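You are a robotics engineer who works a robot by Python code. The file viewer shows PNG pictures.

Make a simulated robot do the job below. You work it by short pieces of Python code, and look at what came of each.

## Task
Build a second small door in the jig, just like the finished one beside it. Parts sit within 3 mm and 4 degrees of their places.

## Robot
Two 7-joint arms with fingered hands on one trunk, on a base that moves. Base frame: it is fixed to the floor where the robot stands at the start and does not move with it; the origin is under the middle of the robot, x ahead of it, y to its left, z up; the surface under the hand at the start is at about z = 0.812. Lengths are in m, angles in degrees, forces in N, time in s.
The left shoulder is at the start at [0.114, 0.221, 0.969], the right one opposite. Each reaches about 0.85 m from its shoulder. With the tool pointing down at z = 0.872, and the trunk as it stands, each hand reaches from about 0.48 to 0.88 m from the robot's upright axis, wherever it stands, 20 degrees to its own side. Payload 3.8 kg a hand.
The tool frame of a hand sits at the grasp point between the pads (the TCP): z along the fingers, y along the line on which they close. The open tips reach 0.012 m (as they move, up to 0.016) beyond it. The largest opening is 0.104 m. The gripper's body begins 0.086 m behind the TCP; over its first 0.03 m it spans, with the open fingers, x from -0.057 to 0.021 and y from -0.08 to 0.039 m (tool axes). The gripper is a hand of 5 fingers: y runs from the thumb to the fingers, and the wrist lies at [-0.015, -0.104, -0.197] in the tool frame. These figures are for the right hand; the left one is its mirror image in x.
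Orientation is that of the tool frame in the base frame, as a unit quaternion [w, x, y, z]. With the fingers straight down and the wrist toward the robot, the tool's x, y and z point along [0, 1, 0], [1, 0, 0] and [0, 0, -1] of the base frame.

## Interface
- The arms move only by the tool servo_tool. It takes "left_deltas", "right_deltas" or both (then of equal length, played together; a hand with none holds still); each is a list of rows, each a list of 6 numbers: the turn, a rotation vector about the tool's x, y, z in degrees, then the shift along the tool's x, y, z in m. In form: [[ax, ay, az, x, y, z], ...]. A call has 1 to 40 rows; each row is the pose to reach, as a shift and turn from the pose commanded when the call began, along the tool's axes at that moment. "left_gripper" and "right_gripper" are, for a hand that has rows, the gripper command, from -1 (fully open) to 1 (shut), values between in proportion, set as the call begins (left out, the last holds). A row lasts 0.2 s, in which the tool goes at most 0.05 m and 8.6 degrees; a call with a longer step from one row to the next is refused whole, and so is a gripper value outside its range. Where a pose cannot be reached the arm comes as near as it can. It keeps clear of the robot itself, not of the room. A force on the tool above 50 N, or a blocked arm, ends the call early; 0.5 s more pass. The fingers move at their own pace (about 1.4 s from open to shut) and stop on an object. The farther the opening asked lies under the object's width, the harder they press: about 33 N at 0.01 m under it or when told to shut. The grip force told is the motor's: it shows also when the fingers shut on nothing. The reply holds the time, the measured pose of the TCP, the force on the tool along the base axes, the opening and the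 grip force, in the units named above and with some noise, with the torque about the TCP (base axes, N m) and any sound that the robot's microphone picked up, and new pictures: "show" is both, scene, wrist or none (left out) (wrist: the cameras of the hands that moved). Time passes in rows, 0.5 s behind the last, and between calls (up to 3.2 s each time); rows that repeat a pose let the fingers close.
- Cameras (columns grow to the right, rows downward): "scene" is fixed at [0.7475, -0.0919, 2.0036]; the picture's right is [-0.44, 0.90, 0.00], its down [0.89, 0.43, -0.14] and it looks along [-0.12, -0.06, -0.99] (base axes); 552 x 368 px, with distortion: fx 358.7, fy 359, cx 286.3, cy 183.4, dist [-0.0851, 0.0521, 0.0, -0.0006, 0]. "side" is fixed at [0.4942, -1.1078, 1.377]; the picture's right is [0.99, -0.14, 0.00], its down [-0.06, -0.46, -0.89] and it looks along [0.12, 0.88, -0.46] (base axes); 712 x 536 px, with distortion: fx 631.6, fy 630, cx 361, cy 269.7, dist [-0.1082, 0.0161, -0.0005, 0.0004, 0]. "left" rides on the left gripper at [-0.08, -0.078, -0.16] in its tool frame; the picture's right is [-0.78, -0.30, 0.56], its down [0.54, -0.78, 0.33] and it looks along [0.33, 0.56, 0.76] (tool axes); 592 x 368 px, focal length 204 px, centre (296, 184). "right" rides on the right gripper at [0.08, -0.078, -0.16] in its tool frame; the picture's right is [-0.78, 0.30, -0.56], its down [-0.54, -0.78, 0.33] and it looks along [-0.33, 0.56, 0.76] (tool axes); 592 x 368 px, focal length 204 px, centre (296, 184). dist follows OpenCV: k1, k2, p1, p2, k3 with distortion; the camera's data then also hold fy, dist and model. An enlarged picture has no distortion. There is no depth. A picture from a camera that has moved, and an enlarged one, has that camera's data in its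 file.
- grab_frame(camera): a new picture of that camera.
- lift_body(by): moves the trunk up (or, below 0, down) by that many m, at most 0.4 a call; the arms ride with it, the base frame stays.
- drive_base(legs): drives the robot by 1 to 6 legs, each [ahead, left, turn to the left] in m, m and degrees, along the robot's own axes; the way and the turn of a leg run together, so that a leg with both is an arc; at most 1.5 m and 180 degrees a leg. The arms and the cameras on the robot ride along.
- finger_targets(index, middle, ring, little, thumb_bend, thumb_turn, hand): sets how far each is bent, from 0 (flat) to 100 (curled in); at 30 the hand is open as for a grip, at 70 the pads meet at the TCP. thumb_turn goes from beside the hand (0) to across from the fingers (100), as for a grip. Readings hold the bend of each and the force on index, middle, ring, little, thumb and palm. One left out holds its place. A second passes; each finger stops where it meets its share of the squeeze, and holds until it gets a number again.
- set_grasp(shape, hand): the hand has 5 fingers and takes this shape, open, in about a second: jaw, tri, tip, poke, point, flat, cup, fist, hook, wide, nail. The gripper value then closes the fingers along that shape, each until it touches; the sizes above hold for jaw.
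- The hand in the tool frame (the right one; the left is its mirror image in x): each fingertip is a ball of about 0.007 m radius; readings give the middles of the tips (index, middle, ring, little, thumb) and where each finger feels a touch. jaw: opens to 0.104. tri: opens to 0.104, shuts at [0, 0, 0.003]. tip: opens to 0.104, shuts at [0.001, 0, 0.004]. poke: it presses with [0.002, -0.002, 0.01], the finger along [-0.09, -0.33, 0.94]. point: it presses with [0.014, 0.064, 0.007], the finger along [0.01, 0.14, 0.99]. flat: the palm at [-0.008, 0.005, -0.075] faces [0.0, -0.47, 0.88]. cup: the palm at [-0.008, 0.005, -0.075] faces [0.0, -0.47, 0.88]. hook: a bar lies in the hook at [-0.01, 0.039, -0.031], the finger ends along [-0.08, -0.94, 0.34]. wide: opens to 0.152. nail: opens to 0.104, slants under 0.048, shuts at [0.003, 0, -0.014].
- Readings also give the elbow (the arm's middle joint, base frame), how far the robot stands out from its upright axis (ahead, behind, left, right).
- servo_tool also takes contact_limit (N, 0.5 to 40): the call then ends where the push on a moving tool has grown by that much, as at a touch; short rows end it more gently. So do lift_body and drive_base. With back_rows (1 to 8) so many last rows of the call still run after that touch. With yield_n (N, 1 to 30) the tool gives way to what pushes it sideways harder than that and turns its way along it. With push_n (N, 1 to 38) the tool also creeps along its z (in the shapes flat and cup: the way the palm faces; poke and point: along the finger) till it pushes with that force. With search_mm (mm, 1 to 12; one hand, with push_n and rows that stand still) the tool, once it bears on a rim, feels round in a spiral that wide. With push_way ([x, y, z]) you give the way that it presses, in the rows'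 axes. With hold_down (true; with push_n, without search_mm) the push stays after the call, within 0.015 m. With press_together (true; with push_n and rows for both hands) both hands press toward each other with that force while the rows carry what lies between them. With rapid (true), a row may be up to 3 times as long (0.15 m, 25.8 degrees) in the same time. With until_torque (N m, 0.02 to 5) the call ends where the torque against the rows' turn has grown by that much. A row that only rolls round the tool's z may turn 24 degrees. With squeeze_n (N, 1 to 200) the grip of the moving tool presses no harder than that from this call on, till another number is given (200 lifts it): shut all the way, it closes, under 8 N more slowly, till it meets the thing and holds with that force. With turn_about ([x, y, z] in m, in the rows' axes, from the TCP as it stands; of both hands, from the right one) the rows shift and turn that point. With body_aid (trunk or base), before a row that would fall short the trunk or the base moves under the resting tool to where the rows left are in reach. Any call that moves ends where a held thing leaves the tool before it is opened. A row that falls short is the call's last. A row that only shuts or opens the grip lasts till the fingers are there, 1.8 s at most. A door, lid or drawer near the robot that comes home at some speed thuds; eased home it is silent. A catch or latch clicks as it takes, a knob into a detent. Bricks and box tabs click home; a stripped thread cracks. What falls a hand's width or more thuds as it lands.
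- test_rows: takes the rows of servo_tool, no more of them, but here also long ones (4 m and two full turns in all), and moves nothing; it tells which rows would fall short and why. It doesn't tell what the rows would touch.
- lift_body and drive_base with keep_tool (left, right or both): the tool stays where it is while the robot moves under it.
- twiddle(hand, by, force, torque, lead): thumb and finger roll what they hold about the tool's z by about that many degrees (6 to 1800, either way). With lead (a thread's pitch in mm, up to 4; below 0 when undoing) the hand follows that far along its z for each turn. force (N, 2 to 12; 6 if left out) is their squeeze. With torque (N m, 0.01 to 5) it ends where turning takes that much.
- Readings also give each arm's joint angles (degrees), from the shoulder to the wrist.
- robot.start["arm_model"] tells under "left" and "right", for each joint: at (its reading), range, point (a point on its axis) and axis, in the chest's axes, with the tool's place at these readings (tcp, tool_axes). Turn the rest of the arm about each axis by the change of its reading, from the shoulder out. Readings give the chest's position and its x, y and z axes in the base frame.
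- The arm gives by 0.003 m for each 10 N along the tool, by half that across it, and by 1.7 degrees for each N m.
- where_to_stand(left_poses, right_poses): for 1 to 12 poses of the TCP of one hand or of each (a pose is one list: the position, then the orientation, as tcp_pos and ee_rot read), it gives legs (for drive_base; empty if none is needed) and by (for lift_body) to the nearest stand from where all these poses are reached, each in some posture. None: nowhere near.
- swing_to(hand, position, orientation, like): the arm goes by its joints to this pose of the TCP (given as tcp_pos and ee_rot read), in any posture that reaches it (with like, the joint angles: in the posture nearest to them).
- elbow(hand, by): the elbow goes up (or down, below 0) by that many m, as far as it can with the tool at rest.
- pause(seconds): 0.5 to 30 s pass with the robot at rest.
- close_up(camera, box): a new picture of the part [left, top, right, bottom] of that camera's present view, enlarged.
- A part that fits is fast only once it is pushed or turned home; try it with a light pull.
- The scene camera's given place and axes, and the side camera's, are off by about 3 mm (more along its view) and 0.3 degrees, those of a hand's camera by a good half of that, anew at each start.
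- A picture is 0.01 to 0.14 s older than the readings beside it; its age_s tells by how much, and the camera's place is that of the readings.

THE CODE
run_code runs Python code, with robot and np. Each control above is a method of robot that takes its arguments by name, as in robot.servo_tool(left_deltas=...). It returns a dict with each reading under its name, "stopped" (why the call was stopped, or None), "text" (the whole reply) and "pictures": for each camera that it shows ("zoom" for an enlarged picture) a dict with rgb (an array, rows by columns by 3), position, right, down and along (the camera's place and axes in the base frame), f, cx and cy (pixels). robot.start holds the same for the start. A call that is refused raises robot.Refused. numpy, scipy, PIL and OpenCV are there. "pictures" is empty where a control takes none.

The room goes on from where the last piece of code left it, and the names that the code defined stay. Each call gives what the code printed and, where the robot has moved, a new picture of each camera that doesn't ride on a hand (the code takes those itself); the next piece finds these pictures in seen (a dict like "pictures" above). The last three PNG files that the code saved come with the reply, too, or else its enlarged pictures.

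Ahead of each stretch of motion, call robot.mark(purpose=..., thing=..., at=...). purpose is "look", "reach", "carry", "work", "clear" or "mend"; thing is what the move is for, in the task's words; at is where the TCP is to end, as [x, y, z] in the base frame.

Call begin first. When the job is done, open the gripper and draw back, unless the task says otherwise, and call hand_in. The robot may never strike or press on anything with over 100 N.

Request:
begin()

```text
The code runs in /workdir/runs/start0.
t: 0.0
left_tcp_pos: [0.452, 0.2079, 1.062]
left_ee_rot: [-0.001, 0.707, 0.707, -0.001]
left_wrist_force: [-0.5, 0.9, 0.0]
left_moment: [0.01, 0.01, -0.01]
left_opening: 0.104
left_finger_force: 0.0
left_shape: jaw
left_bend: [30.0, 30.0, 30.0, 30.0, 30.0, 97.0]
left_finger forces: [0.1, 0.0, 0.0, 0.1, 0.0, 0.1]
left_fingertips: [[-0.0057, 0.0581, 0.0027], [0.0106, 0.0594, 0.004], [0.028, 0.0605, -0.0002], [0.0433, 0.0568, -0.019], [-0.0005, -0.0588, 0.002]]
left_joint angles: [127.2, 56.9, -49.3, 117.6, 89.9, -115.2, 56.6]
left_elbow: [0.2791, 0.4561, 1.0357]
right_tcp_pos: [0.5747, -0.1767, 1.1327]
right_ee_rot: [0.0, 0.707, 0.707, -0.001]
right_wrist_force: [0.2, 0.7, 0.3]
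right_moment: [0.02, 0.01, -0.04]
right_opening: 0.1036
right_finger_force: 0.1
right_shape: jaw
right_bend: [30.0, 30.0, 30.0, 30.0, 30.0, 97.0]
right_finger forces: [0.0, 0.0, 0.0, 0.0, 0.0, 0.0]
right_fingertips: [[0.0065, 0.0578, 0.0032], [-0.0112, 0.0592, 0.0044], [-0.0284, 0.0589, -0.0004], [-0.0422, 0.0568, -0.0193], [0.0, -0.059, 0.0021]]
right_joint angles: [132.6, 33.3, -52.9, 81.7, -109.0, 114.9, -140.3]
right_elbow: [0.3494, -0.3612, 1.0773]
trunk travel left (down, up): [-0.075, 0.381]
robot x, y, heading: [-0.002, 0.0009, 0.1]
stands out: [0.651, 0.317, 0.531, 0.442]
chest position: [0.0779, 0.0004, 0.9839]
chest axes: [[0.9294, 0.0, -0.369], [0.0, 1.0, 0.0], [0.369, 0.0, 0.9294]]
at 0 s; pictures: scene, side
```

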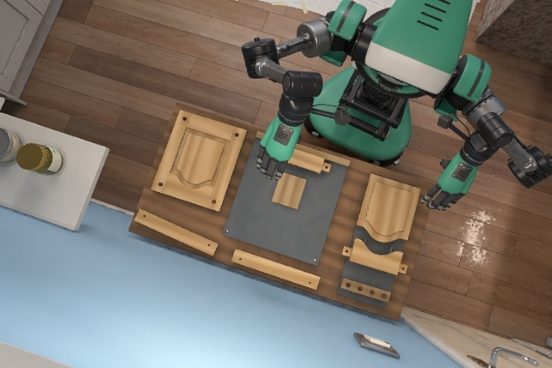

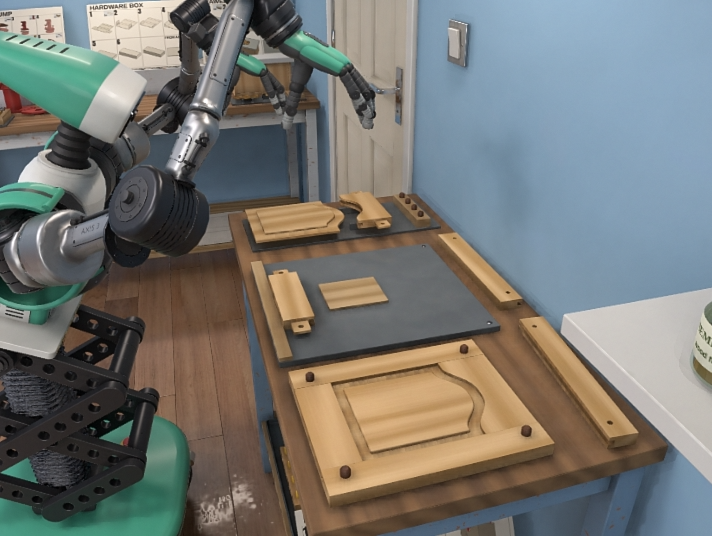

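```python
from PIL import Image
import cv2, json
print(robot.start.keys())
print({k:(v if k!='rgb' else v.shape) for k,v in robot.start['pictures']['scene'].items()})
print(robot.start['arm_model'])
def cu(cam,box,name=None):
    r=robot.close_up(camera=cam,box=box)
    p=r['pictures']['zoom']
    if name: Image.fromarray(p['rgb']).save(name)
    return p
a=cu('scene',[125,95,265,265],'a.png')
b=cu('scene',[215,125,360,300],'b.png')
c=cu('scene',[325,165,435,315],'c.png')
print({k:(v if k!='rgb' else v.shape) for k,v in a.items()})
```

```text
dict_keys(['stopped', 'text', 't', 'left_tcp_pos', 'left_ee_rot', 'left_wrist_force', 'left_moment', 'left_opening', 'left_finger_force', 'left_shape', 'left_bend', 'left_finger forces', 'left_fingertips', 'left_joint angles', 'left_elbow', 'right_tcp_pos', 'right_ee_rot', 'right_wrist_force', 'right_moment', 'right_opening', 'right_finger_force', 'right_shape', 'right_bend', 'right_finger forces', 'right_fingertips', 'right_joint angles', 'right_elbow', 'trunk travel left (down, up)', 'robot x, y, heading', 'stands out', 'chest position', 'chest axes', 'pictures', 'arm_model'])
{'position': array([ 0.7475, -0.0919,  2.0036]), 'right': array([-0.4365,  0.8997,  0.    ]), 'down': array([ 0.891 ,  0.4323, -0.1386]), 'along': array([-0.1247, -0.0605, -0.9903]), 'f': 358.7, 'cx': 286.3, 'cy': 183.4, 'fy': 359.0, 'dist': array([-0.0851,  0.0521,  0.    , -0.0006,  0.    ]), 'model': 'radial', 'age_s': 0.068, 'rgb': (368, 552, 3)}
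{'left': {'at': [127.23, 56.94, -49.32, 117.63, 89.87, -115.17, 56.6], 'range': [[-66.0, 170.0], [-23.0, 147.0], [-147.0, 147.0], [2.0, 144.0], [-164.0, 164.0], [-115.0, 115.0], [-172.0, 172.0]], 'point': [[0.0396, 0.1521, 0.0001], [0.0396, 0.2211, 0.0002], [0.0776, 0.2945, 0.0291], [0.1697, 0.4536, 0.1233], [0.1718, 0.3906, 0.2123], [0.1489, 0.2222, 0.3567], [0.1958, 0.2222, 0.328]], 'axis': [[0.0, -1.0, 0.0], [-0.6053, 0.0, 0.796], [-0.4343, -0.8381, -0.3302], [0.8939, -0.3556, -0.273], [0.1028, 0.7552, -0.6474], [-0.4343, -0.5514, -0.7122], [-0.8536, -0.0004, 0.5209]], 'slides': [False, False, False, False, False, False, False], 'tcp': [0.3186, 0.2072, 0.2118], 'tool_axes': [[-0.0009, 1.0, -0.0007], [0.9297, 0.0011, 0.3682], [0.3682, -0.0003, -0.9297]]}, 'right': {'at': [132.55, 33.31, -52.9, 81.68, -108.95, 114.85, -140.26], 'range': [[-66.0, 170.0], [-23.0, 147.0], [-147.0, 147.0], [2.0, 144.0], [-164.0, 164.0], [-115.0, 115.0], [-172.0, 172.0]], 'point': [[0.0396, -0.1521, 0.0001], [0.0396, -0.2211, 0.0001], [0.0935, -0.2692, 0.0497], [0.2167, -0.3618, 0.1872], [0.2356, -0.3198, 0.286], [0.2366, -0.1905, 0.4677], [0.2835, -0.1904, 0.4391]], 'axis': [[0.0, -1.0, 0.0], [0.6766, 0.0, -0.7364], [0.6154, -0.5491, 0.5654], [-0.7835, -0.5042, 0.3632], [0.0044, 0.58, 0.8146], [-0.3332, 0.7689, -0.5457], [0.8537, 0.0003, -0.5208]], 'slides': [False, False, False, False, False, False, False], 'tcp': [0.4063, -0.1754, 0.3228], 'tool_axes': [[-0.0004, 1.0, 0.0], [0.9297, 0.0003, 0.3684], [0.3684, 0.0002, -0.9297]]}}
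{'position': array([ 0.7475, -0.0919,  2.0036]), 'right': array([-0.4365,  0.8997,  0.    ]), 'down': array([ 0.891 ,  0.4323, -0.1386]), 'along': array([-0.1247, -0.0605, -0.9903]), 'f': 771.6, 'cx': 475.6, 'cy': 193.6, 'age_s': 0.068, 'rgb': (372, 552, 3)}
at 0 s; pictures: a.png, b.png, c.png
```

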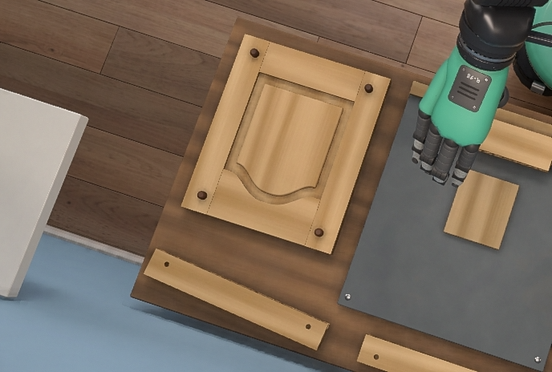

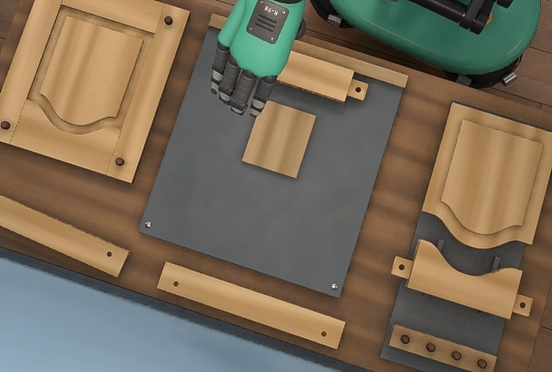

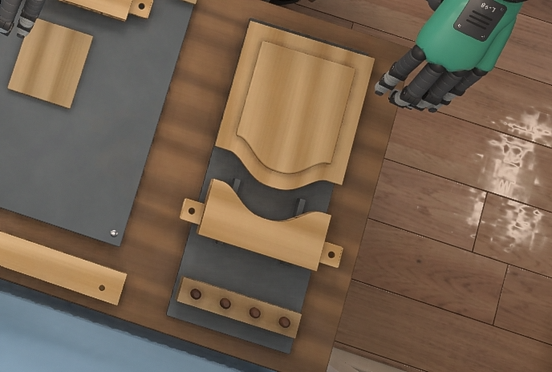

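```python
a=cu('side',[235,175,445,275],'a.png')
b=cu('side',[240,240,420,375],'b.png')
c=cu('side',[280,330,560,520],'c.png')
```

```text
at 0 s; pictures: a.png, b.png, c.png
```

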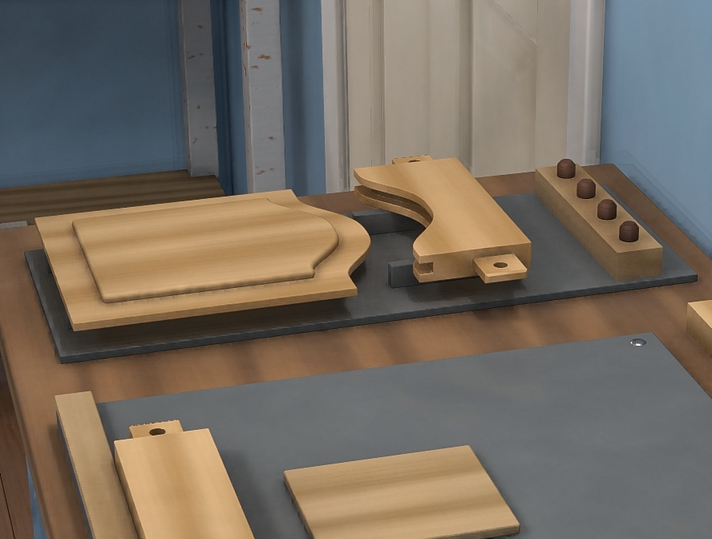

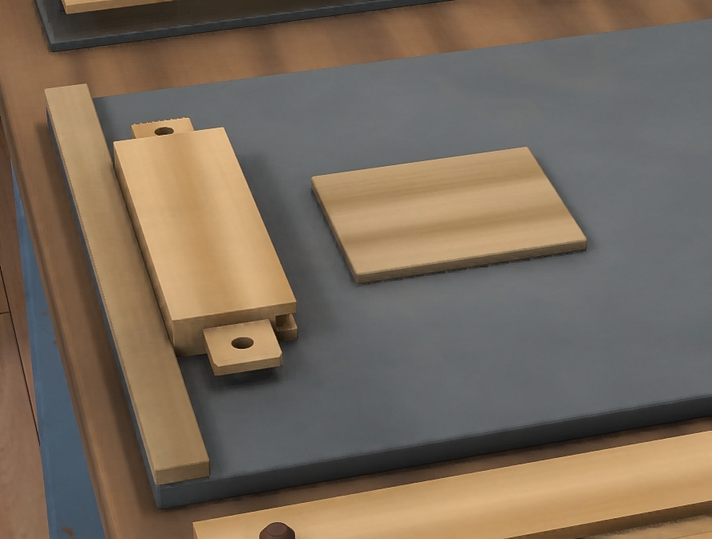

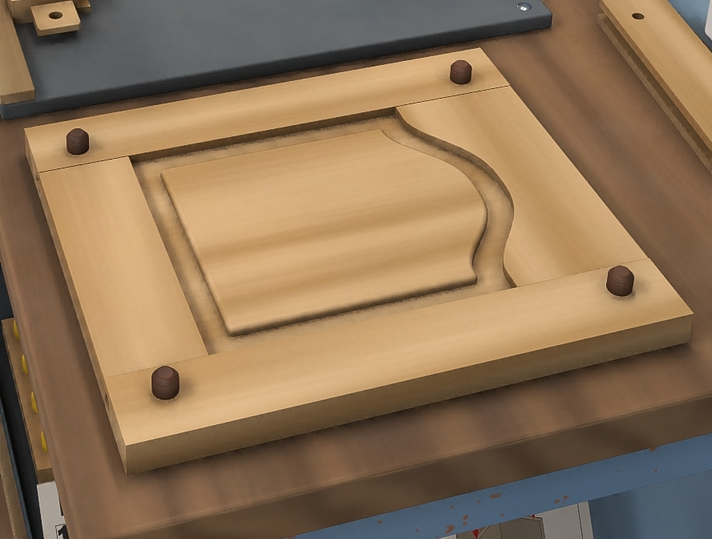

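```python
a=cu('side',[425,220,545,320],'a.png')
b=cu('side',[500,300,660,460],'b.png')
c=cu('side',[325,180,445,250],'c.png')
```

```text
at 0 s; pictures: a.png, b.png, c.png
```

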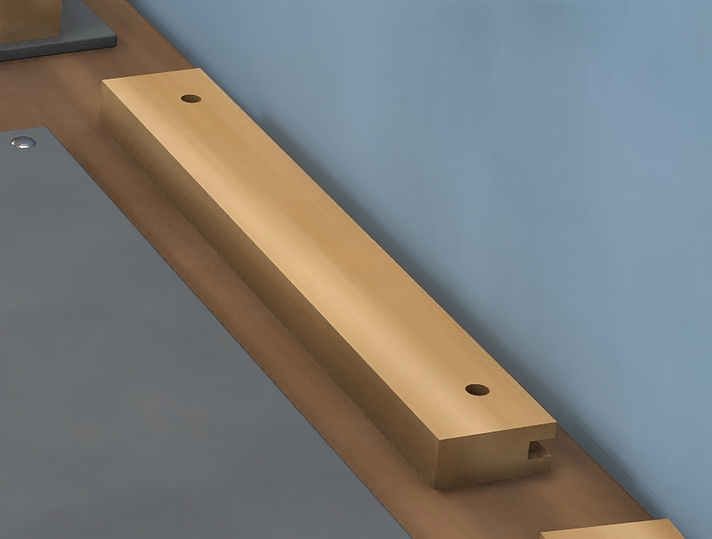

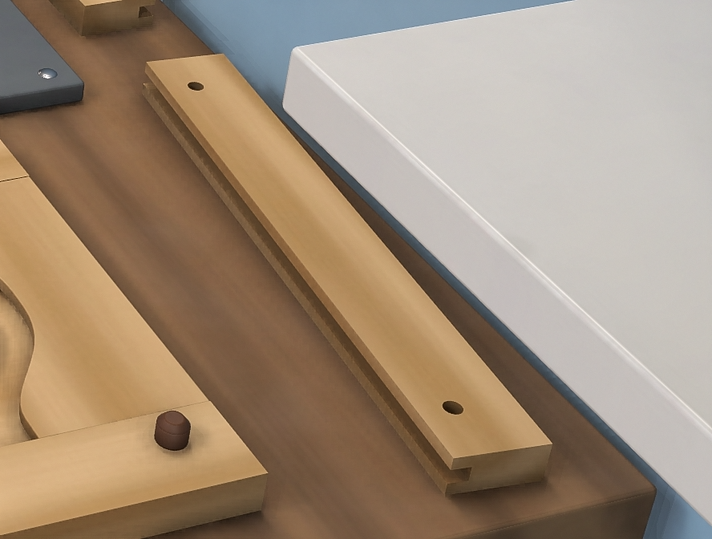

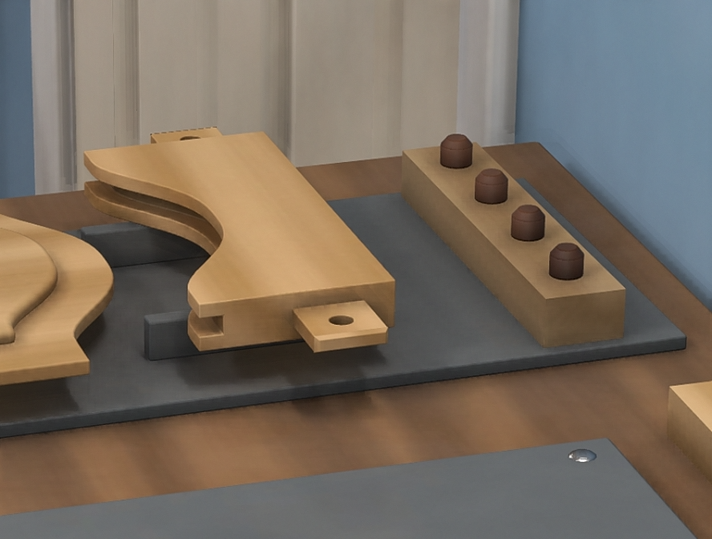

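```python
import pickle
def proj(p,P):
    P=np.asarray(P,float); d=P-p['position']
    x=d@p['right']; y=d@p['down']; z=d@p['along']
    u=x/z; v=y/z
    if 'dist' in p and p.get('dist') is not None:
        k1,k2,p1,p2,k3=p['dist']; r2=u*u+v*v; s=1+k1*r2+k2*r2**2+k3*r2**3
        u,v=u*s+2*p1*u*v+p2*(r2+2*u*u), v*s+p1*(r2+2*v*v)+2*p2*u*v
    return np.stack([p['cx']+p['f']*u, p['cy']+p.get('fy',p['f'])*v],-1)
def ray(p,uv):
    u=(uv[0]-p['cx'])/p['f']; v=(uv[1]-p['cy'])/p.get('fy',p['f'])
    if p.get('dist') is not None:
        q=cv2.undistortPoints(np.array([[[u,v]]],float),np.eye(3),np.array(p['dist'],float))[0,0]; u,v=q
    d=p['right']*u+p['down']*v+p['along']; return p['position'],d/np.linalg.norm(d)
def onz(p,uv,z):
    o,d=ray(p,uv); return o+d*(z-o[2])/d[2]
def tri(*obs):
    A=np.zeros((3,3));b=np.zeros(3);R=[]
    for p,uv in obs:
        o,d=ray(p,uv);M=np.eye(3)-np.outer(d,d);A+=M;b+=M@o;R.append((o,M))
    X=np.linalg.solve(A,b)
    return X,[float(np.linalg.norm(M@(X-o))) for o,M in R]
def tiles(cam,x0,y0,x1,y1):
    w,h=(92,61) if cam=='scene' else (119,89)
    T=[]
    for y in np.arange(y0,y1,h*0.85):
        for x in np.arange(x0,x1,w*0.85):
            W,H=(552,368) if cam=='scene' else (712,536)
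            xx=min(x,W-w);yy=min(y,H-h)
            T.append(cu(cam,[int(xx),int(yy),int(xx+w),int(yy+h)]))
    return T
def ortho(T,x0,x1,y0,y1,z,res=0.0005):
    # picture: up=+x, left=+y
    xs=np.arange(x1,x0,-res); ys=np.arange(y1,y0,-res)
    X,Y=np.meshgrid(xs,ys,indexing='ij'); P=np.stack([X,Y,np.full_like(X,z)],-1)
    out=np.zeros(X.shape+(3,),np.float32); ws=np.zeros(X.shape,np.float32)
    for p in T:
        uv=proj(p,P).astype(np.float32); H,W=p['rgb'].shape[:2]
        w=np.clip(np.minimum(np.minimum(uv[...,0],W-1-uv[...,0]),np.minimum(uv[...,1],H-1-uv[...,1])),0,30)
        w=w*(((P-p['position'])@p['along'])>0)
        if w.max()<=0: continue
        im=cv2.remap(p['rgb'],uv[...,0],uv[...,1],cv2.INTER_LINEAR)
        out+=im*w[...,None]; ws+=w
    return (out/np.maximum(ws,1e-6)[...,None]).astype(np.uint8)
def grid(im,x0,x1,y0,y1,res=0.0005,step=0.05,lab=True):
    im=im.copy(); ov=im.copy()
    for x in np.arange(np.ceil(x0/step)*step,x1,step):
        r=int(round((x1-x)/res)); cv2.line(ov,(0,r),(im.shape[1],r),(0,255,255),1); cv2.putText(im,'%.3f'%x,(2,r-2),0,0.4,(255,255,0),1);cv2.putText(ov,'%.3f'%x,(2,r-2),0,0.4,(255,255,0),1)
    for y in np.arange(np.ceil(y0/step)*step,y1,step):
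        c=int(round((y1-y)/res)); cv2.line(ov,(c,0),(c,im.shape[0]),(0,255,255),1); cv2.putText(im,'%.3f'%y,(c+2,12),0,0.4,(255,255,0),1);cv2.putText(ov,'%.3f'%y,(c+2,12),0,0.4,(255,255,0),1)
    return cv2.addWeighted(im,0.7,ov,0.3,0)
def save(im,n): Image.fromarray(im).save(n)
TS=tiles('scene',125,95,420,310); TD=tiles('side',225,180,650,510)
print(len(TS),len(TD), TS[0]['f'],TS[0]['rgb'].shape, TD[0]['f'],TD[0]['rgb'].shape)
B=(0.40,0.98,-0.62,0.48)
save(grid(ortho(TS,*B,0.83,0.0008),*B,0.0008),'a.png')
save(grid(ortho(TD,*B,0.83,0.0008),*B,0.0008),'b.png')
```

```text
20 25 2087.7 (372, 552, 3) 3747.5 (539, 712, 3)
at 0 s; pictures: a.png, b.png
```

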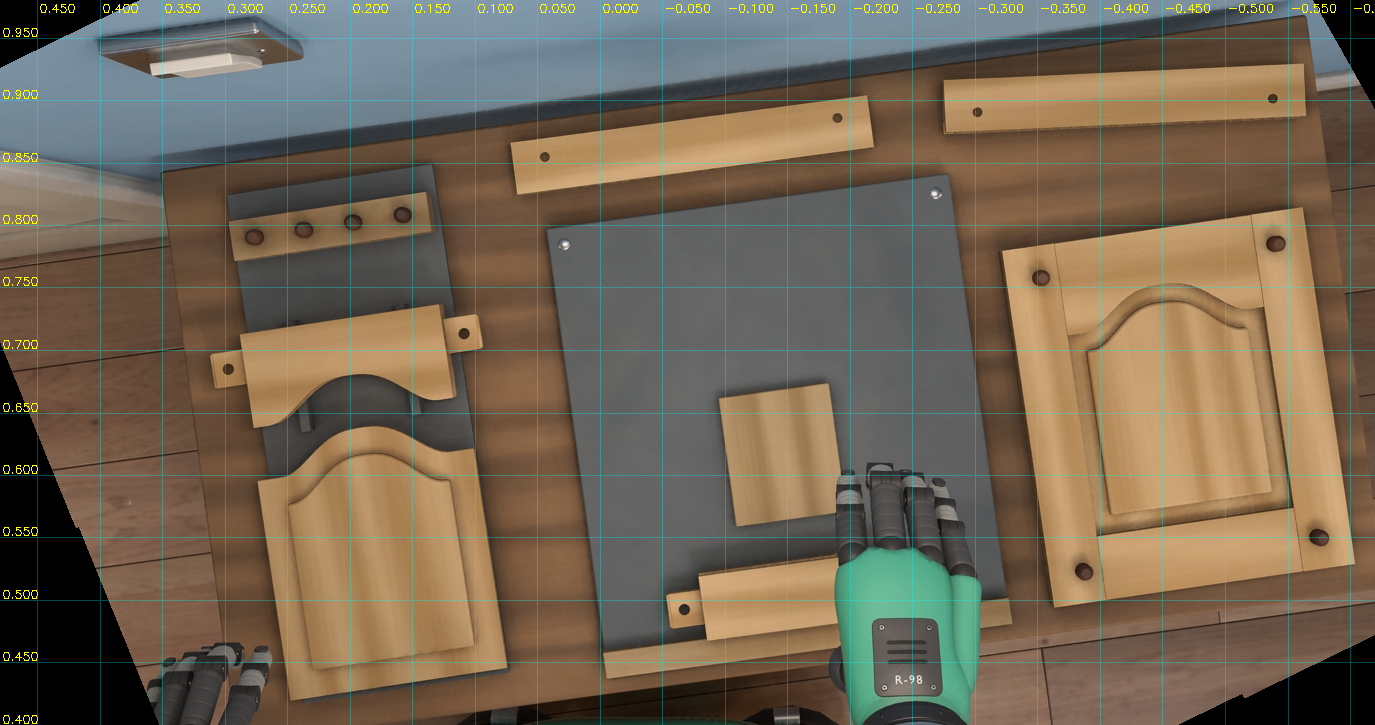

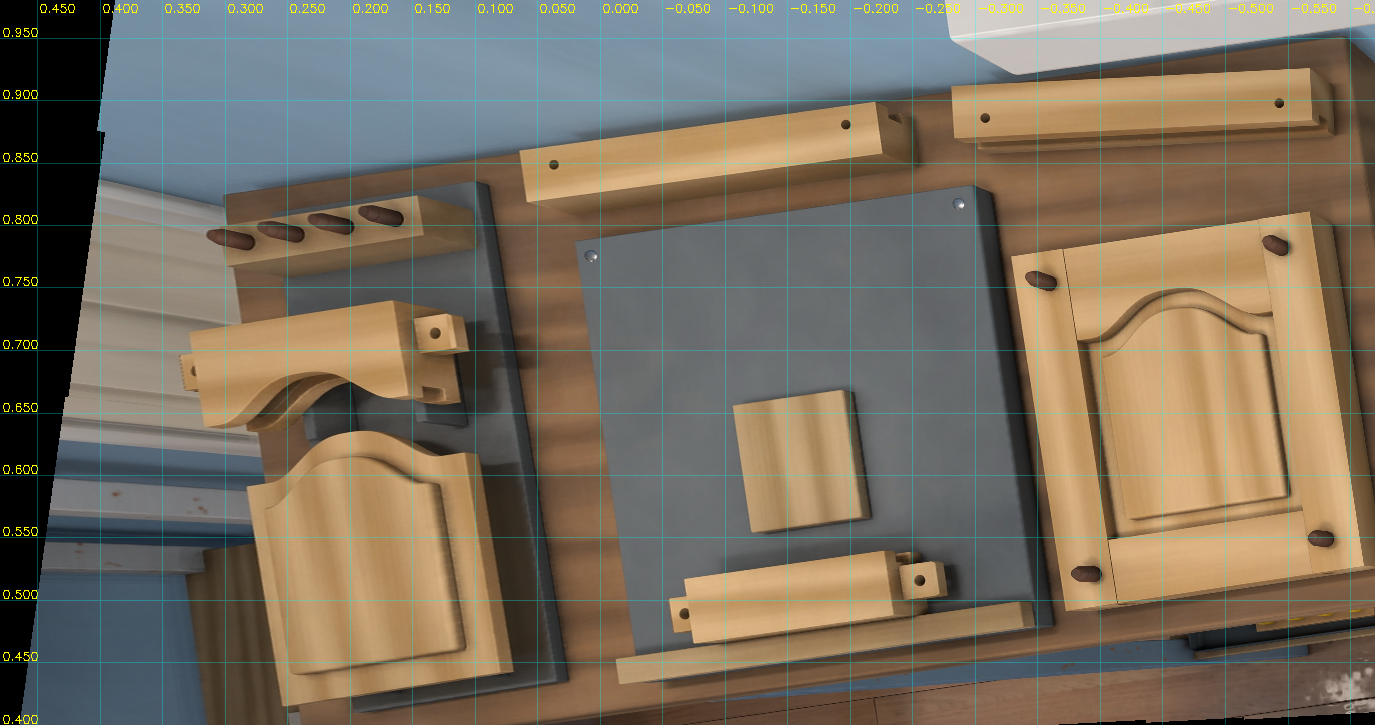

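```python
L0=robot.grab_frame(camera='left')['pictures']['left']; R0=robot.grab_frame(camera='right')['pictures']['right']
print({k:(v if k!='rgb' else v.shape) for k,v in L0.items()})
print({k:(v if k!='rgb' else v.shape) for k,v in R0.items()})
save(cv2.resize(L0['rgb'],None,fx=2,fy=2,interpolation=cv2.INTER_CUBIC),'a.png');save(cv2.resize(R0['rgb'],None,fx=2,fy=2,interpolation=cv2.INTER_CUBIC),'b.png')
```

```text
{'position': array([0.3739, 0.1262, 1.2224]), 'right': array([-0.2963, -0.7766, -0.5561]), 'down': array([-0.7774,  0.5343, -0.3319]), 'along': array([ 0.5548,  0.334 , -0.762 ]), 'f': 203.8, 'cx': 296.0, 'cy': 184.0, 'age_s': 0.051, 'rgb': (368, 592, 3)}
{'position': array([ 0.4967, -0.0951,  1.2956]), 'right': array([ 0.2967, -0.7765,  0.5559]), 'down': array([-0.7773, -0.5345, -0.3317]), 'along': array([ 0.5547, -0.3336, -0.7622]), 'f': 203.8, 'cx': 296.0, 'cy': 184.0, 'age_s': 0.049, 'rgb': (368, 592, 3)}
at 0 s; pictures: a.png, b.png
```

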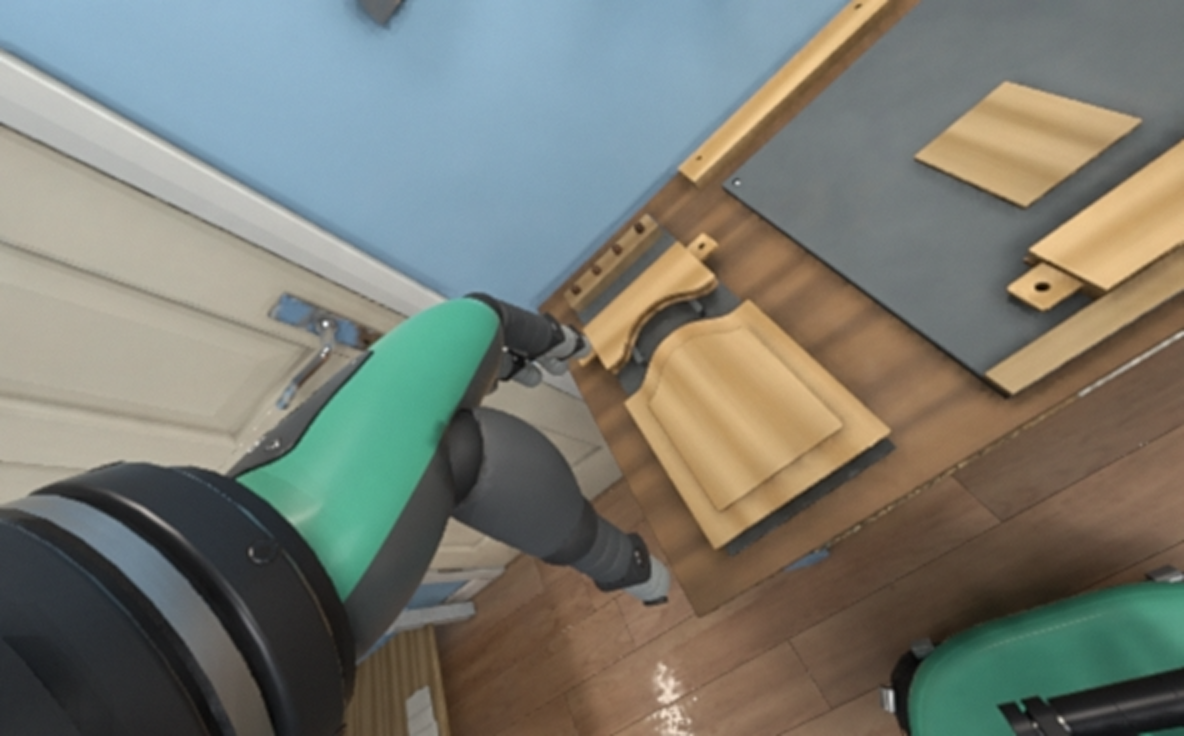

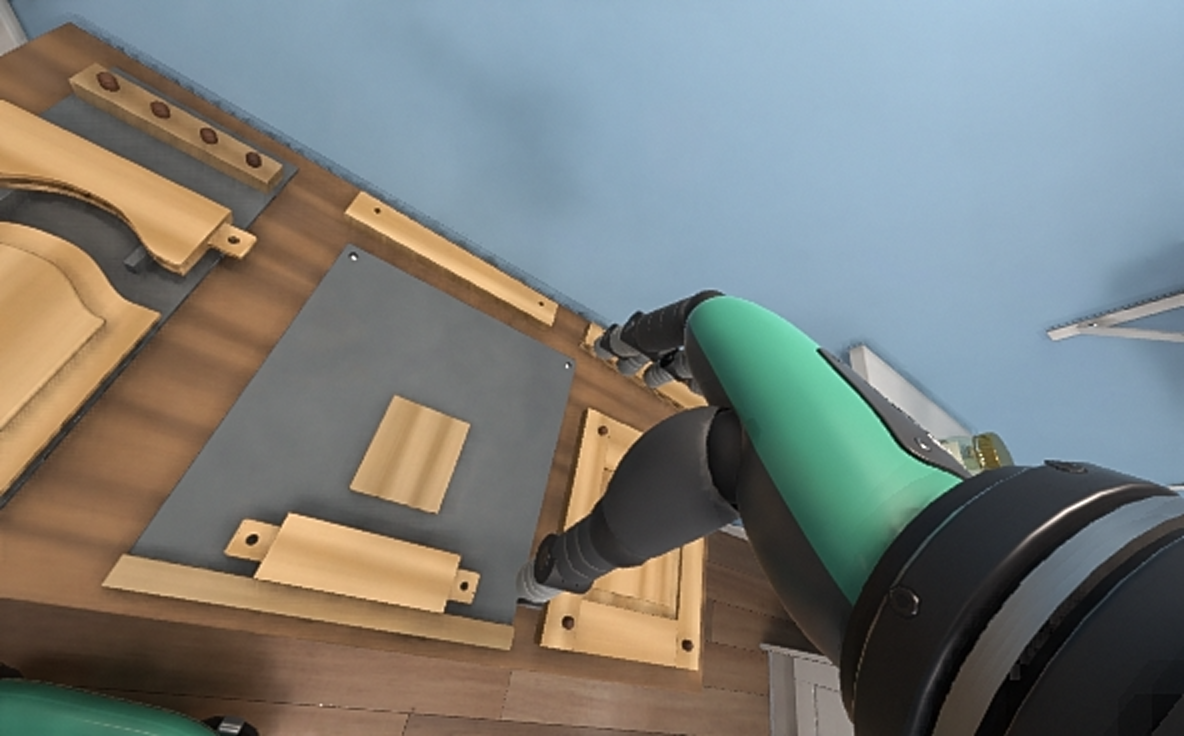

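```python
SZ={'scene':(552,368),'side':(712,536),'left':(592,368),'right':(592,368)}
def tiles(cam,x0,y0,x1,y1,zoom=6):
    W,H=SZ[cam]; w,h=int(np.ceil(W/zoom)),int(np.ceil(H/zoom))
    nx=max(1,int(np.ceil((x1-x0-w)/(w*0.88)))+1); ny=max(1,int(np.ceil((y1-y0-h)/(h*0.88)))+1)
    T=[]
    for y in (np.linspace(y0,y1-h,ny) if ny>1 else [(y0+y1-h)/2]):
        for x in (np.linspace(x0,x1-w,nx) if nx>1 else [(x0+x1-w)/2]):
            xx=int(np.clip(x,0,W-w));yy=int(np.clip(y,0,H-h))
            T.append(cu(cam,[xx,yy,xx+w,yy+h]))
    return T
TL=tiles('left',265,0,592,310); TR=tiles('right',0,10,370,345)
print(len(TL),len(TR),TL[0]['f'],TL[0]['rgb'].shape)
print([np.round(t['position'],4) for t in TL[:4]],[np.round(t['along'],4) for t in TL[:4]])
save(grid(ortho(TL,*B,0.83,0.0008),*B,0.0008),'a.png')
save(grid(ortho(TR,*B,0.83,0.0008),*B,0.0008),'b.png')
```

```text
24 35 1209.8 (368, 592, 3)
[array([0.3739, 0.1262, 1.2224]), array([0.3739, 0.1262, 1.2224]), array([0.3739, 0.1262, 1.2224]), array([0.3739, 0.1262, 1.2224])] [array([ 0.5548,  0.334 , -0.762 ]), array([ 0.5548,  0.334 , -0.762 ]), array([ 0.5548,  0.334 , -0.762 ]), array([ 0.5548,  0.334 , -0.762 ])]
at 0 s; pictures: a.png, b.png
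```

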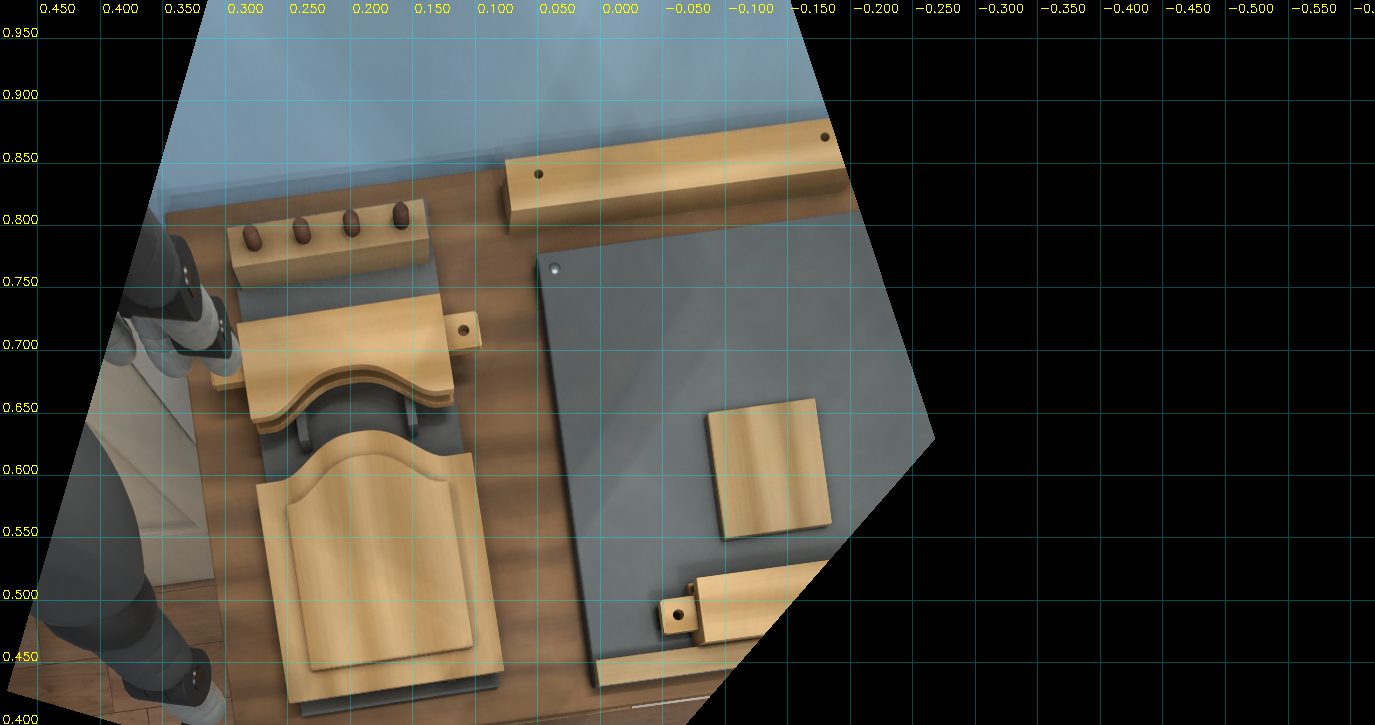

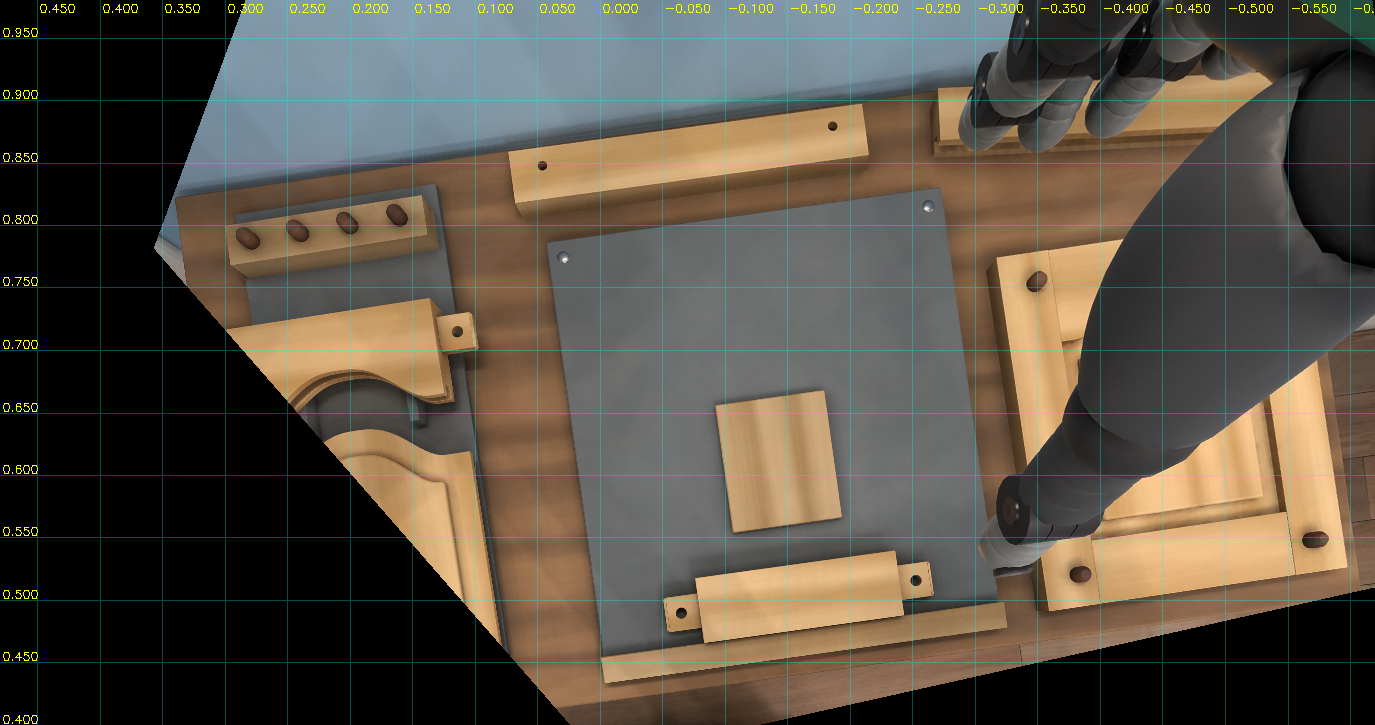

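```python
from scipy.optimize import least_squares
from scipy.spatial.transform import Rotation as Rot
np.set_printoptions(precision=4,suppress=True,linewidth=150)
CAM={'S':TS[0],'D':TD[0],'L':TL[0],'R':TR[0]}
OB={
'Ah_l':dict(S=(544.5,157),D=(554,164.5),L=(538.5,174),R=(542,165.5)),
'Ah_r':dict(S=(837,118),D=(845.5,124.5),L=(825,137),R=(832.5,126)),
'Bh_l':dict(S=(977,112),D=(985,118)),'Bh_r':dict(S=(1272.5,98.5),D=(1279,103)),
'scr_l':dict(S=(564.5,244.5),D=(590.5,256),L=(554.5,268),R=(563,257.5)),
'scr_r':dict(S=(936,193.5),D=(958.5,203.5),R=(928,206)),
'brh_l':dict(S=(684,609),D=(684.5,613.5),L=(678,614.5),R=(681,613)),
'brh_r':dict(D=(919.5,580),R=(915.5,580)),
'trh_r':dict(S=(464,333.5),D=(435,333),L=(463.5,330),R=(457,331.5)),
'pad_fl':dict(S=(719,398),D=(733.5,406),L=(708,412),R=(716,405)),
'pad_fr':dict(S=(828,383),D=(845,390),L=(815,398),R=(824,390)),
'pan_fl':dict(S=(258,481),D=(247,486),L=(256,484)),
'pan_fr':dict(S=(474,448),D=(477,453),L=(471,453),R=(470,451)),
'pan_nl':dict(S=(290,700),D=(283,706),L=(288,703)),
'br_fl':dict(S=(699,575),D=(685,579),L=(697,577),R=(696,578)),
'br_nl':dict(S=(707,640),D=(693,643),R=(704,642)),
'tr_fr':dict(S=(442,304),D=(395,300),L=(440,293),R=(430,298)),
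'tr_fl':dict(S=(240,334),D=(190,332),L=(237,323)),
'door_nl':dict(S=(1055,606),D=(1066,610),R=(1049,610)),
'door_nr':dict(S=(1354,563),D=(1364,566),R=(1347,567)),
'door_fl':dict(S=(1003,251),D=(1012,256),R=(997,257)),
'door_fr':dict(S=(1303,208),D=(1310,211)),
'A_fl':dict(S=(511,143),D=(520,151),L=(505,160),R=(509,152)),
'A_fr':dict(S=(867,96),D=(875,102),R=(862,103)),
'fence_nl':dict(S=(607,678),D=(620,683),L=(599,686),R=(605,683)),
'blk_fl':dict(S=(229,222),L=(227,228),R=(226,226)),
'tab_fl':dict(S=(162,172),D=(224,195),L=(165,213),R=(176,198)),
'jig_fl':dict(S=(547,229),D=(576,241),L=(538,254),R=(547,242)),
'jig_fr':dict(S=(948,174),D=(972,185),R=(940,187)),
}
def o2w(cr,z=0.83): return np.array([0.98-cr[1]*0.0008,0.48-cr[0]*0.0008,z])
names=list(OB); cams='SDLR'
sig={'S':(0.003,0.3),'D':(0.003,0.3),'L':(0.0017,0.17),'R':(0.0017,0.17)}
def res(v):
    r=[];C={}
    for i,c in enumerate(cams):
        t=v[6*i:6*i+3];w=v[6*i+3:6*i+6];C[c]=(t,Rot.from_rotvec(w).as_matrix())
        r+=list(t/sig[c][0])+list(np.degrees(w)/sig[c][1])
    for j,n in enumerate(names):
        X=v[24+3*j:27+3*j]
        for c,cr in OB[n].items():
            o=CAM[c]['position'];t,Rm=C[c]
            d=Rm.T@(X-o-t); q=o+d*(0.83-o[2])/d[2]
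            r+=list((q-o2w(cr))[:2]/0.0006)
    return np.array(r)
v0=np.concatenate([np.zeros(24)]+[o2w(list(OB[n].values())[0]) for n in names])
s=least_squares(res,v0,loss='soft_l1',f_scale=2)
for i,c in enumerate(cams): print(c,s.x[6*i:6*i+3]*1000,np.degrees(s.x[6*i+3:6*i+6]))
PT={n:s.x[24+3*j:27+3*j] for j,n in enumerate(names)}
for n in names: print(n,PT[n])
print(np.std(s.fun[24:]),np.abs(s.fun[24:]).max())
BA0=s.x[:24].copy()
print('shelf',tri((robot.start['pictures']['scene'],(82,230)),(robot.start['pictures']['side'],(563,315))))
```

```text
S [-0.6558  1.3824  0.6994] [0.0474 0.0349 0.0985]
D [-0.6642  0.4748 -0.7361] [-0.045   0.164  -0.1956]
L [-0.1367  0.6009  1.2954] [-0.1373 -0.0539  0.096 ]
R [ 0.5656 -1.2537 -1.2813] [ 0.0892  0.0023 -0.0382]
Ah_l [0.8537 0.0478 0.8215]
Ah_r [ 0.8854 -0.188   0.8215]
Bh_l [ 0.8904 -0.3006  0.8215]
Bh_r [ 0.9016 -0.5386  0.8218]
scr_l [0.7832 0.0327 0.8147]
scr_r [ 0.8252 -0.2684  0.8146]
brh_l [ 0.4904 -0.0651  0.8271]
brh_r [ 0.5166 -0.2534  0.8271]
trh_r [0.7117 0.1099 0.8371]
pad_fl [ 0.6593 -0.093   0.8201]
pad_fr [ 0.6718 -0.1816  0.8191]
pan_fl [0.5932 0.2757 0.8304]
pan_fr [0.6204 0.1036 0.8256]
pan_nl [0.4178 0.2499 0.83  ]
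br_fl [ 0.5183 -0.0772  0.8332]
br_nl [ 0.4672 -0.0838  0.8336]
tr_fr [0.7351 0.1278 0.8428]
tr_fl [0.7109 0.286  0.8433]
door_nl [ 0.4923 -0.3637  0.8219]
door_nr [ 0.5272 -0.6049  0.8217]
door_fl [ 0.7787 -0.3217  0.8216]
door_fr [ 0.8138 -0.5633  0.8222]
A_fl [0.8648 0.075  0.8216]
A_fr [ 0.9035 -0.212   0.8217]
fence_nl [ 0.4336 -0.0029  0.822 ]
blk_fl [0.8007 0.2999 0.8282]
tab_fl [0.842  0.3644 0.8019]
jig_fl [0.7961 0.0465 0.8138]
jig_fr [ 0.8411 -0.2784  0.8139]
0.47295762803382796 2.2713147756152816
shelf (array([ 0.8934, -0.5586,  1.0307]), [0.0946454750430649, 0.09464547504306488])
at 0 s; pictures: none, as the robot has not moved
```

```python
print('shelf',tri((robot.start['pictures']['scene'],(108,148)),(robot.start['pictures']['side'],(563,315))))
def res2(v):
    r=list(res(v))
    g=lambda n:v[24+3*names.index(n)+2]
    r+=[(g('jig_fl')-0.812)/0.0005,(g('jig_fr')-0.812)/0.0005]
    return np.array(r)
s=least_squares(res2,s.x,loss='soft_l1',f_scale=2)
for i,c in enumerate(cams): print(c,s.x[6*i:6*i+3]*1000,np.degrees(s.x[6*i+3:6*i+6]))
PT={n:s.x[24+3*j:27+3*j] for j,n in enumerate(names)}
BA=s.x[:24].copy()
def corr(p,c,ba=None):
    ba=BA if ba is None else ba
    i=cams.index(c);t=ba[6*i:6*i+3];Rm=Rot.from_rotvec(ba[6*i+3:6*i+6]).as_matrix()
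    q=dict(p);q['position']=p['position']+t
    for k in('right','down','along'):q[k]=Rm@p[k]
    return q
CT={'S':[corr(p,'S') for p in TS],'D':[corr(p,'D') for p in TD],'L':[corr(p,'L') for p in TL],'R':[corr(p,'R') for p in TR]}
d=PT['brh_l']-PT['brh_r'];print('ang rail',np.degrees(np.arctan2(-d[0],d[1])),np.linalg.norm(d))
d=PT['jig_fl']-PT['jig_fr'];print('ang jig',np.degrees(np.arctan2(-d[0],d[1])),np.linalg.norm(d))
d=PT['scr_l']-PT['scr_r'];print('ang scr',np.degrees(np.arctan2(-d[0],d[1])),np.linalg.norm(d))
TH=np.radians(7.9)
U=np.array([np.cos(TH),np.sin(TH),0]);V=np.array([-np.sin(TH),np.cos(TH),0]);Z=np.array([0,0,1.])
O=(PT['brh_l']+PT['brh_r'])/2;O[2]=0
def J(u,v,z): return O+u*U+v*V+z*Z
def toJ(P): d=np.asarray(P)-O; return np.array([d@U,d@V,d[2]])
for n in names: print(n,toJ(PT[n])*1000)
def orthoJ(T,u0,u1,v0,v1,z,res=0.0003,step=0.02,gr=True):
    us=np.arange(u1,u0,-res); vs=np.arange(v1,v0,-res)
    Uu,Vv=np.meshgrid(us,vs,indexing='ij'); P=O+Uu[...,None]*U+Vv[...,None]*V+z*Z
    out=np.zeros(Uu.shape+(3,),np.float32); ws=np.zeros(Uu.shape,np.float32)
    for p in T:
        uv=proj(p,P).astype(np.float32); H,W=p['rgb'].shape[:2]
        w=np.clip(np.minimum(np.minimum(uv[...,0],W-1-uv[...,0]),np.minimum(uv[...,1],H-1-uv[...,1])),0,30)
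        w=w*(((P-p['position'])@p['along'])>0)
        if w.max()<=0: continue
        im=cv2.remap(p['rgb'],uv[...,0],uv[...,1],cv2.INTER_LINEAR)
        out+=im*w[...,None]; ws+=w
    im=(out/np.maximum(ws,1e-6)[...,None]).astype(np.uint8)
    return grid(im,u0,u1,v0,v1,res,step) if gr else im
save(orthoJ(CT['S'],-0.06,0.42,-0.52,0.2,0.8205,0.0005,0.05),'a.png')
```

```text
shelf (array([ 0.7545, -0.6318,  1.0617]), [0.00047799644302060887, 0.00047799644302069273])
S [-0.4558  1.3532  0.9334] [0.0551 0.0362 0.0931]
D [-0.5927 -0.8863 -1.2744] [-0.0504  0.2042 -0.2016]
L [-0.2547  0.9861  0.5719] [-0.1289 -0.0104  0.1012]
R [ 0.5984 -1.15   -2.0792] [ 0.0924  0.0323 -0.0403]
ang rail 7.9225721569882435 0.19042831584223444
ang jig 7.888032955203698 0.3284734939436681
ang scr 7.938405580547412 0.30444885395530746
Ah_l [375.9702 157.1937 819.7437]
Ah_r [374.8596 -81.0867 819.7752]
Bh_l [ 364.3687 -193.5215  819.7673]
Bh_r [ 342.7066 -431.1501  820.0951]
scr_l [303.9295 151.8597 813.0278]
scr_r [ 304.1335 -152.5891  812.9194]
brh_l [ -0.0375  95.2141 825.64  ]
brh_r [  0.0375 -95.2141 825.6152]
trh_r [243.5709 238.3507 835.4888]
pad_fl [163.6452  44.2229 818.5392]
pad_fr [163.9069 -45.3263 817.5359]
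pan_fl [148.8733 419.1382 828.8353]
pan_fr [152.1612 244.6441 824.0625]
pan_nl [-28.7097 417.6591 828.5858]
br_fl [ 26.0111  79.2834 831.6981]
br_nl [-25.5905  79.8359 832.1347]
tr_fr [269.3527 252.8978 841.2001]
tr_fl [267.0842 413.1589 841.6156]
door_nl [ -39.241  -201.2537  820.3984]
door_nr [ -37.8738 -445.3291  820.167 ]
door_fl [ 250.6202 -199.0213  819.9566]
door_fr [ 252.1666 -443.5654  820.5222]
A_fl [390.7463 182.6016 819.7822]
A_fr [ 389.5345 -107.4791  819.9626]
fence_nl [-47.8122 164.7066 820.6089]
blk_fl [358.0996 414.6183 826.4664]
tab_fl [407.9937 472.9068 800.0652]
jig_fl [318.6009 163.7797 812.0238]
jig_fr [ 318.5323 -164.6938  812.0902]
at 0 s; pictures: a.png
```

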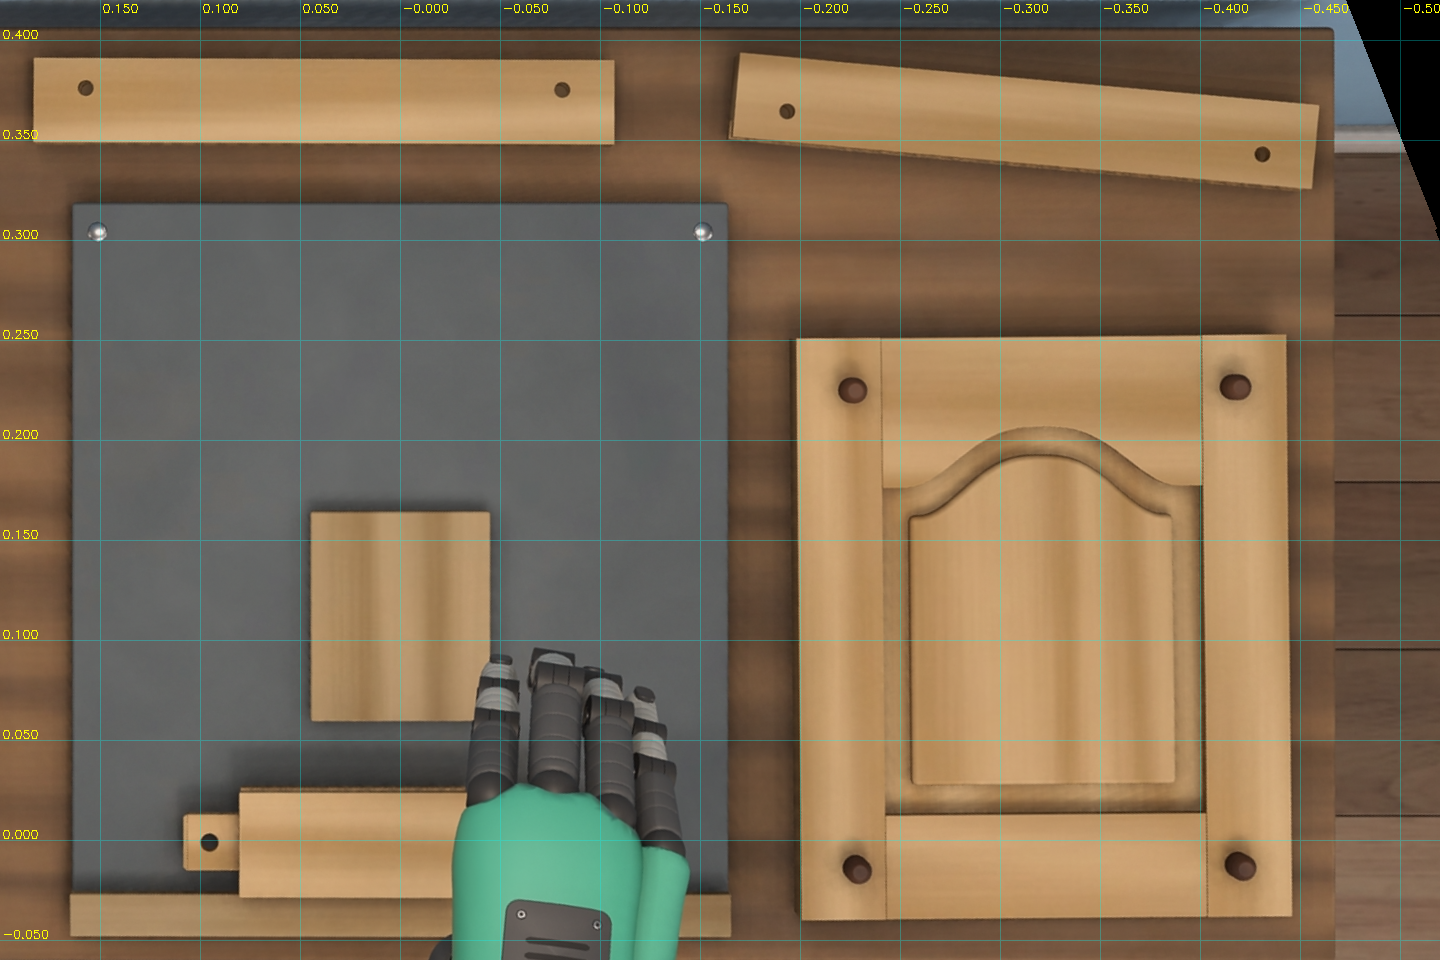

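```python
save(orthoJ(CT['S'],-0.05,0.40,0.21,0.46,0.8285,0.0004,0.02),'a.png')
save(orthoJ(CT['L'],-0.05,0.40,0.21,0.46,0.8285,0.0004,0.02),'b.png')
p=cu('side',[238,195,358,260],'c.png'); pD1=corr(p,'D')
```

```text
at 0 s; pictures: a.png, b.png, c.png
```

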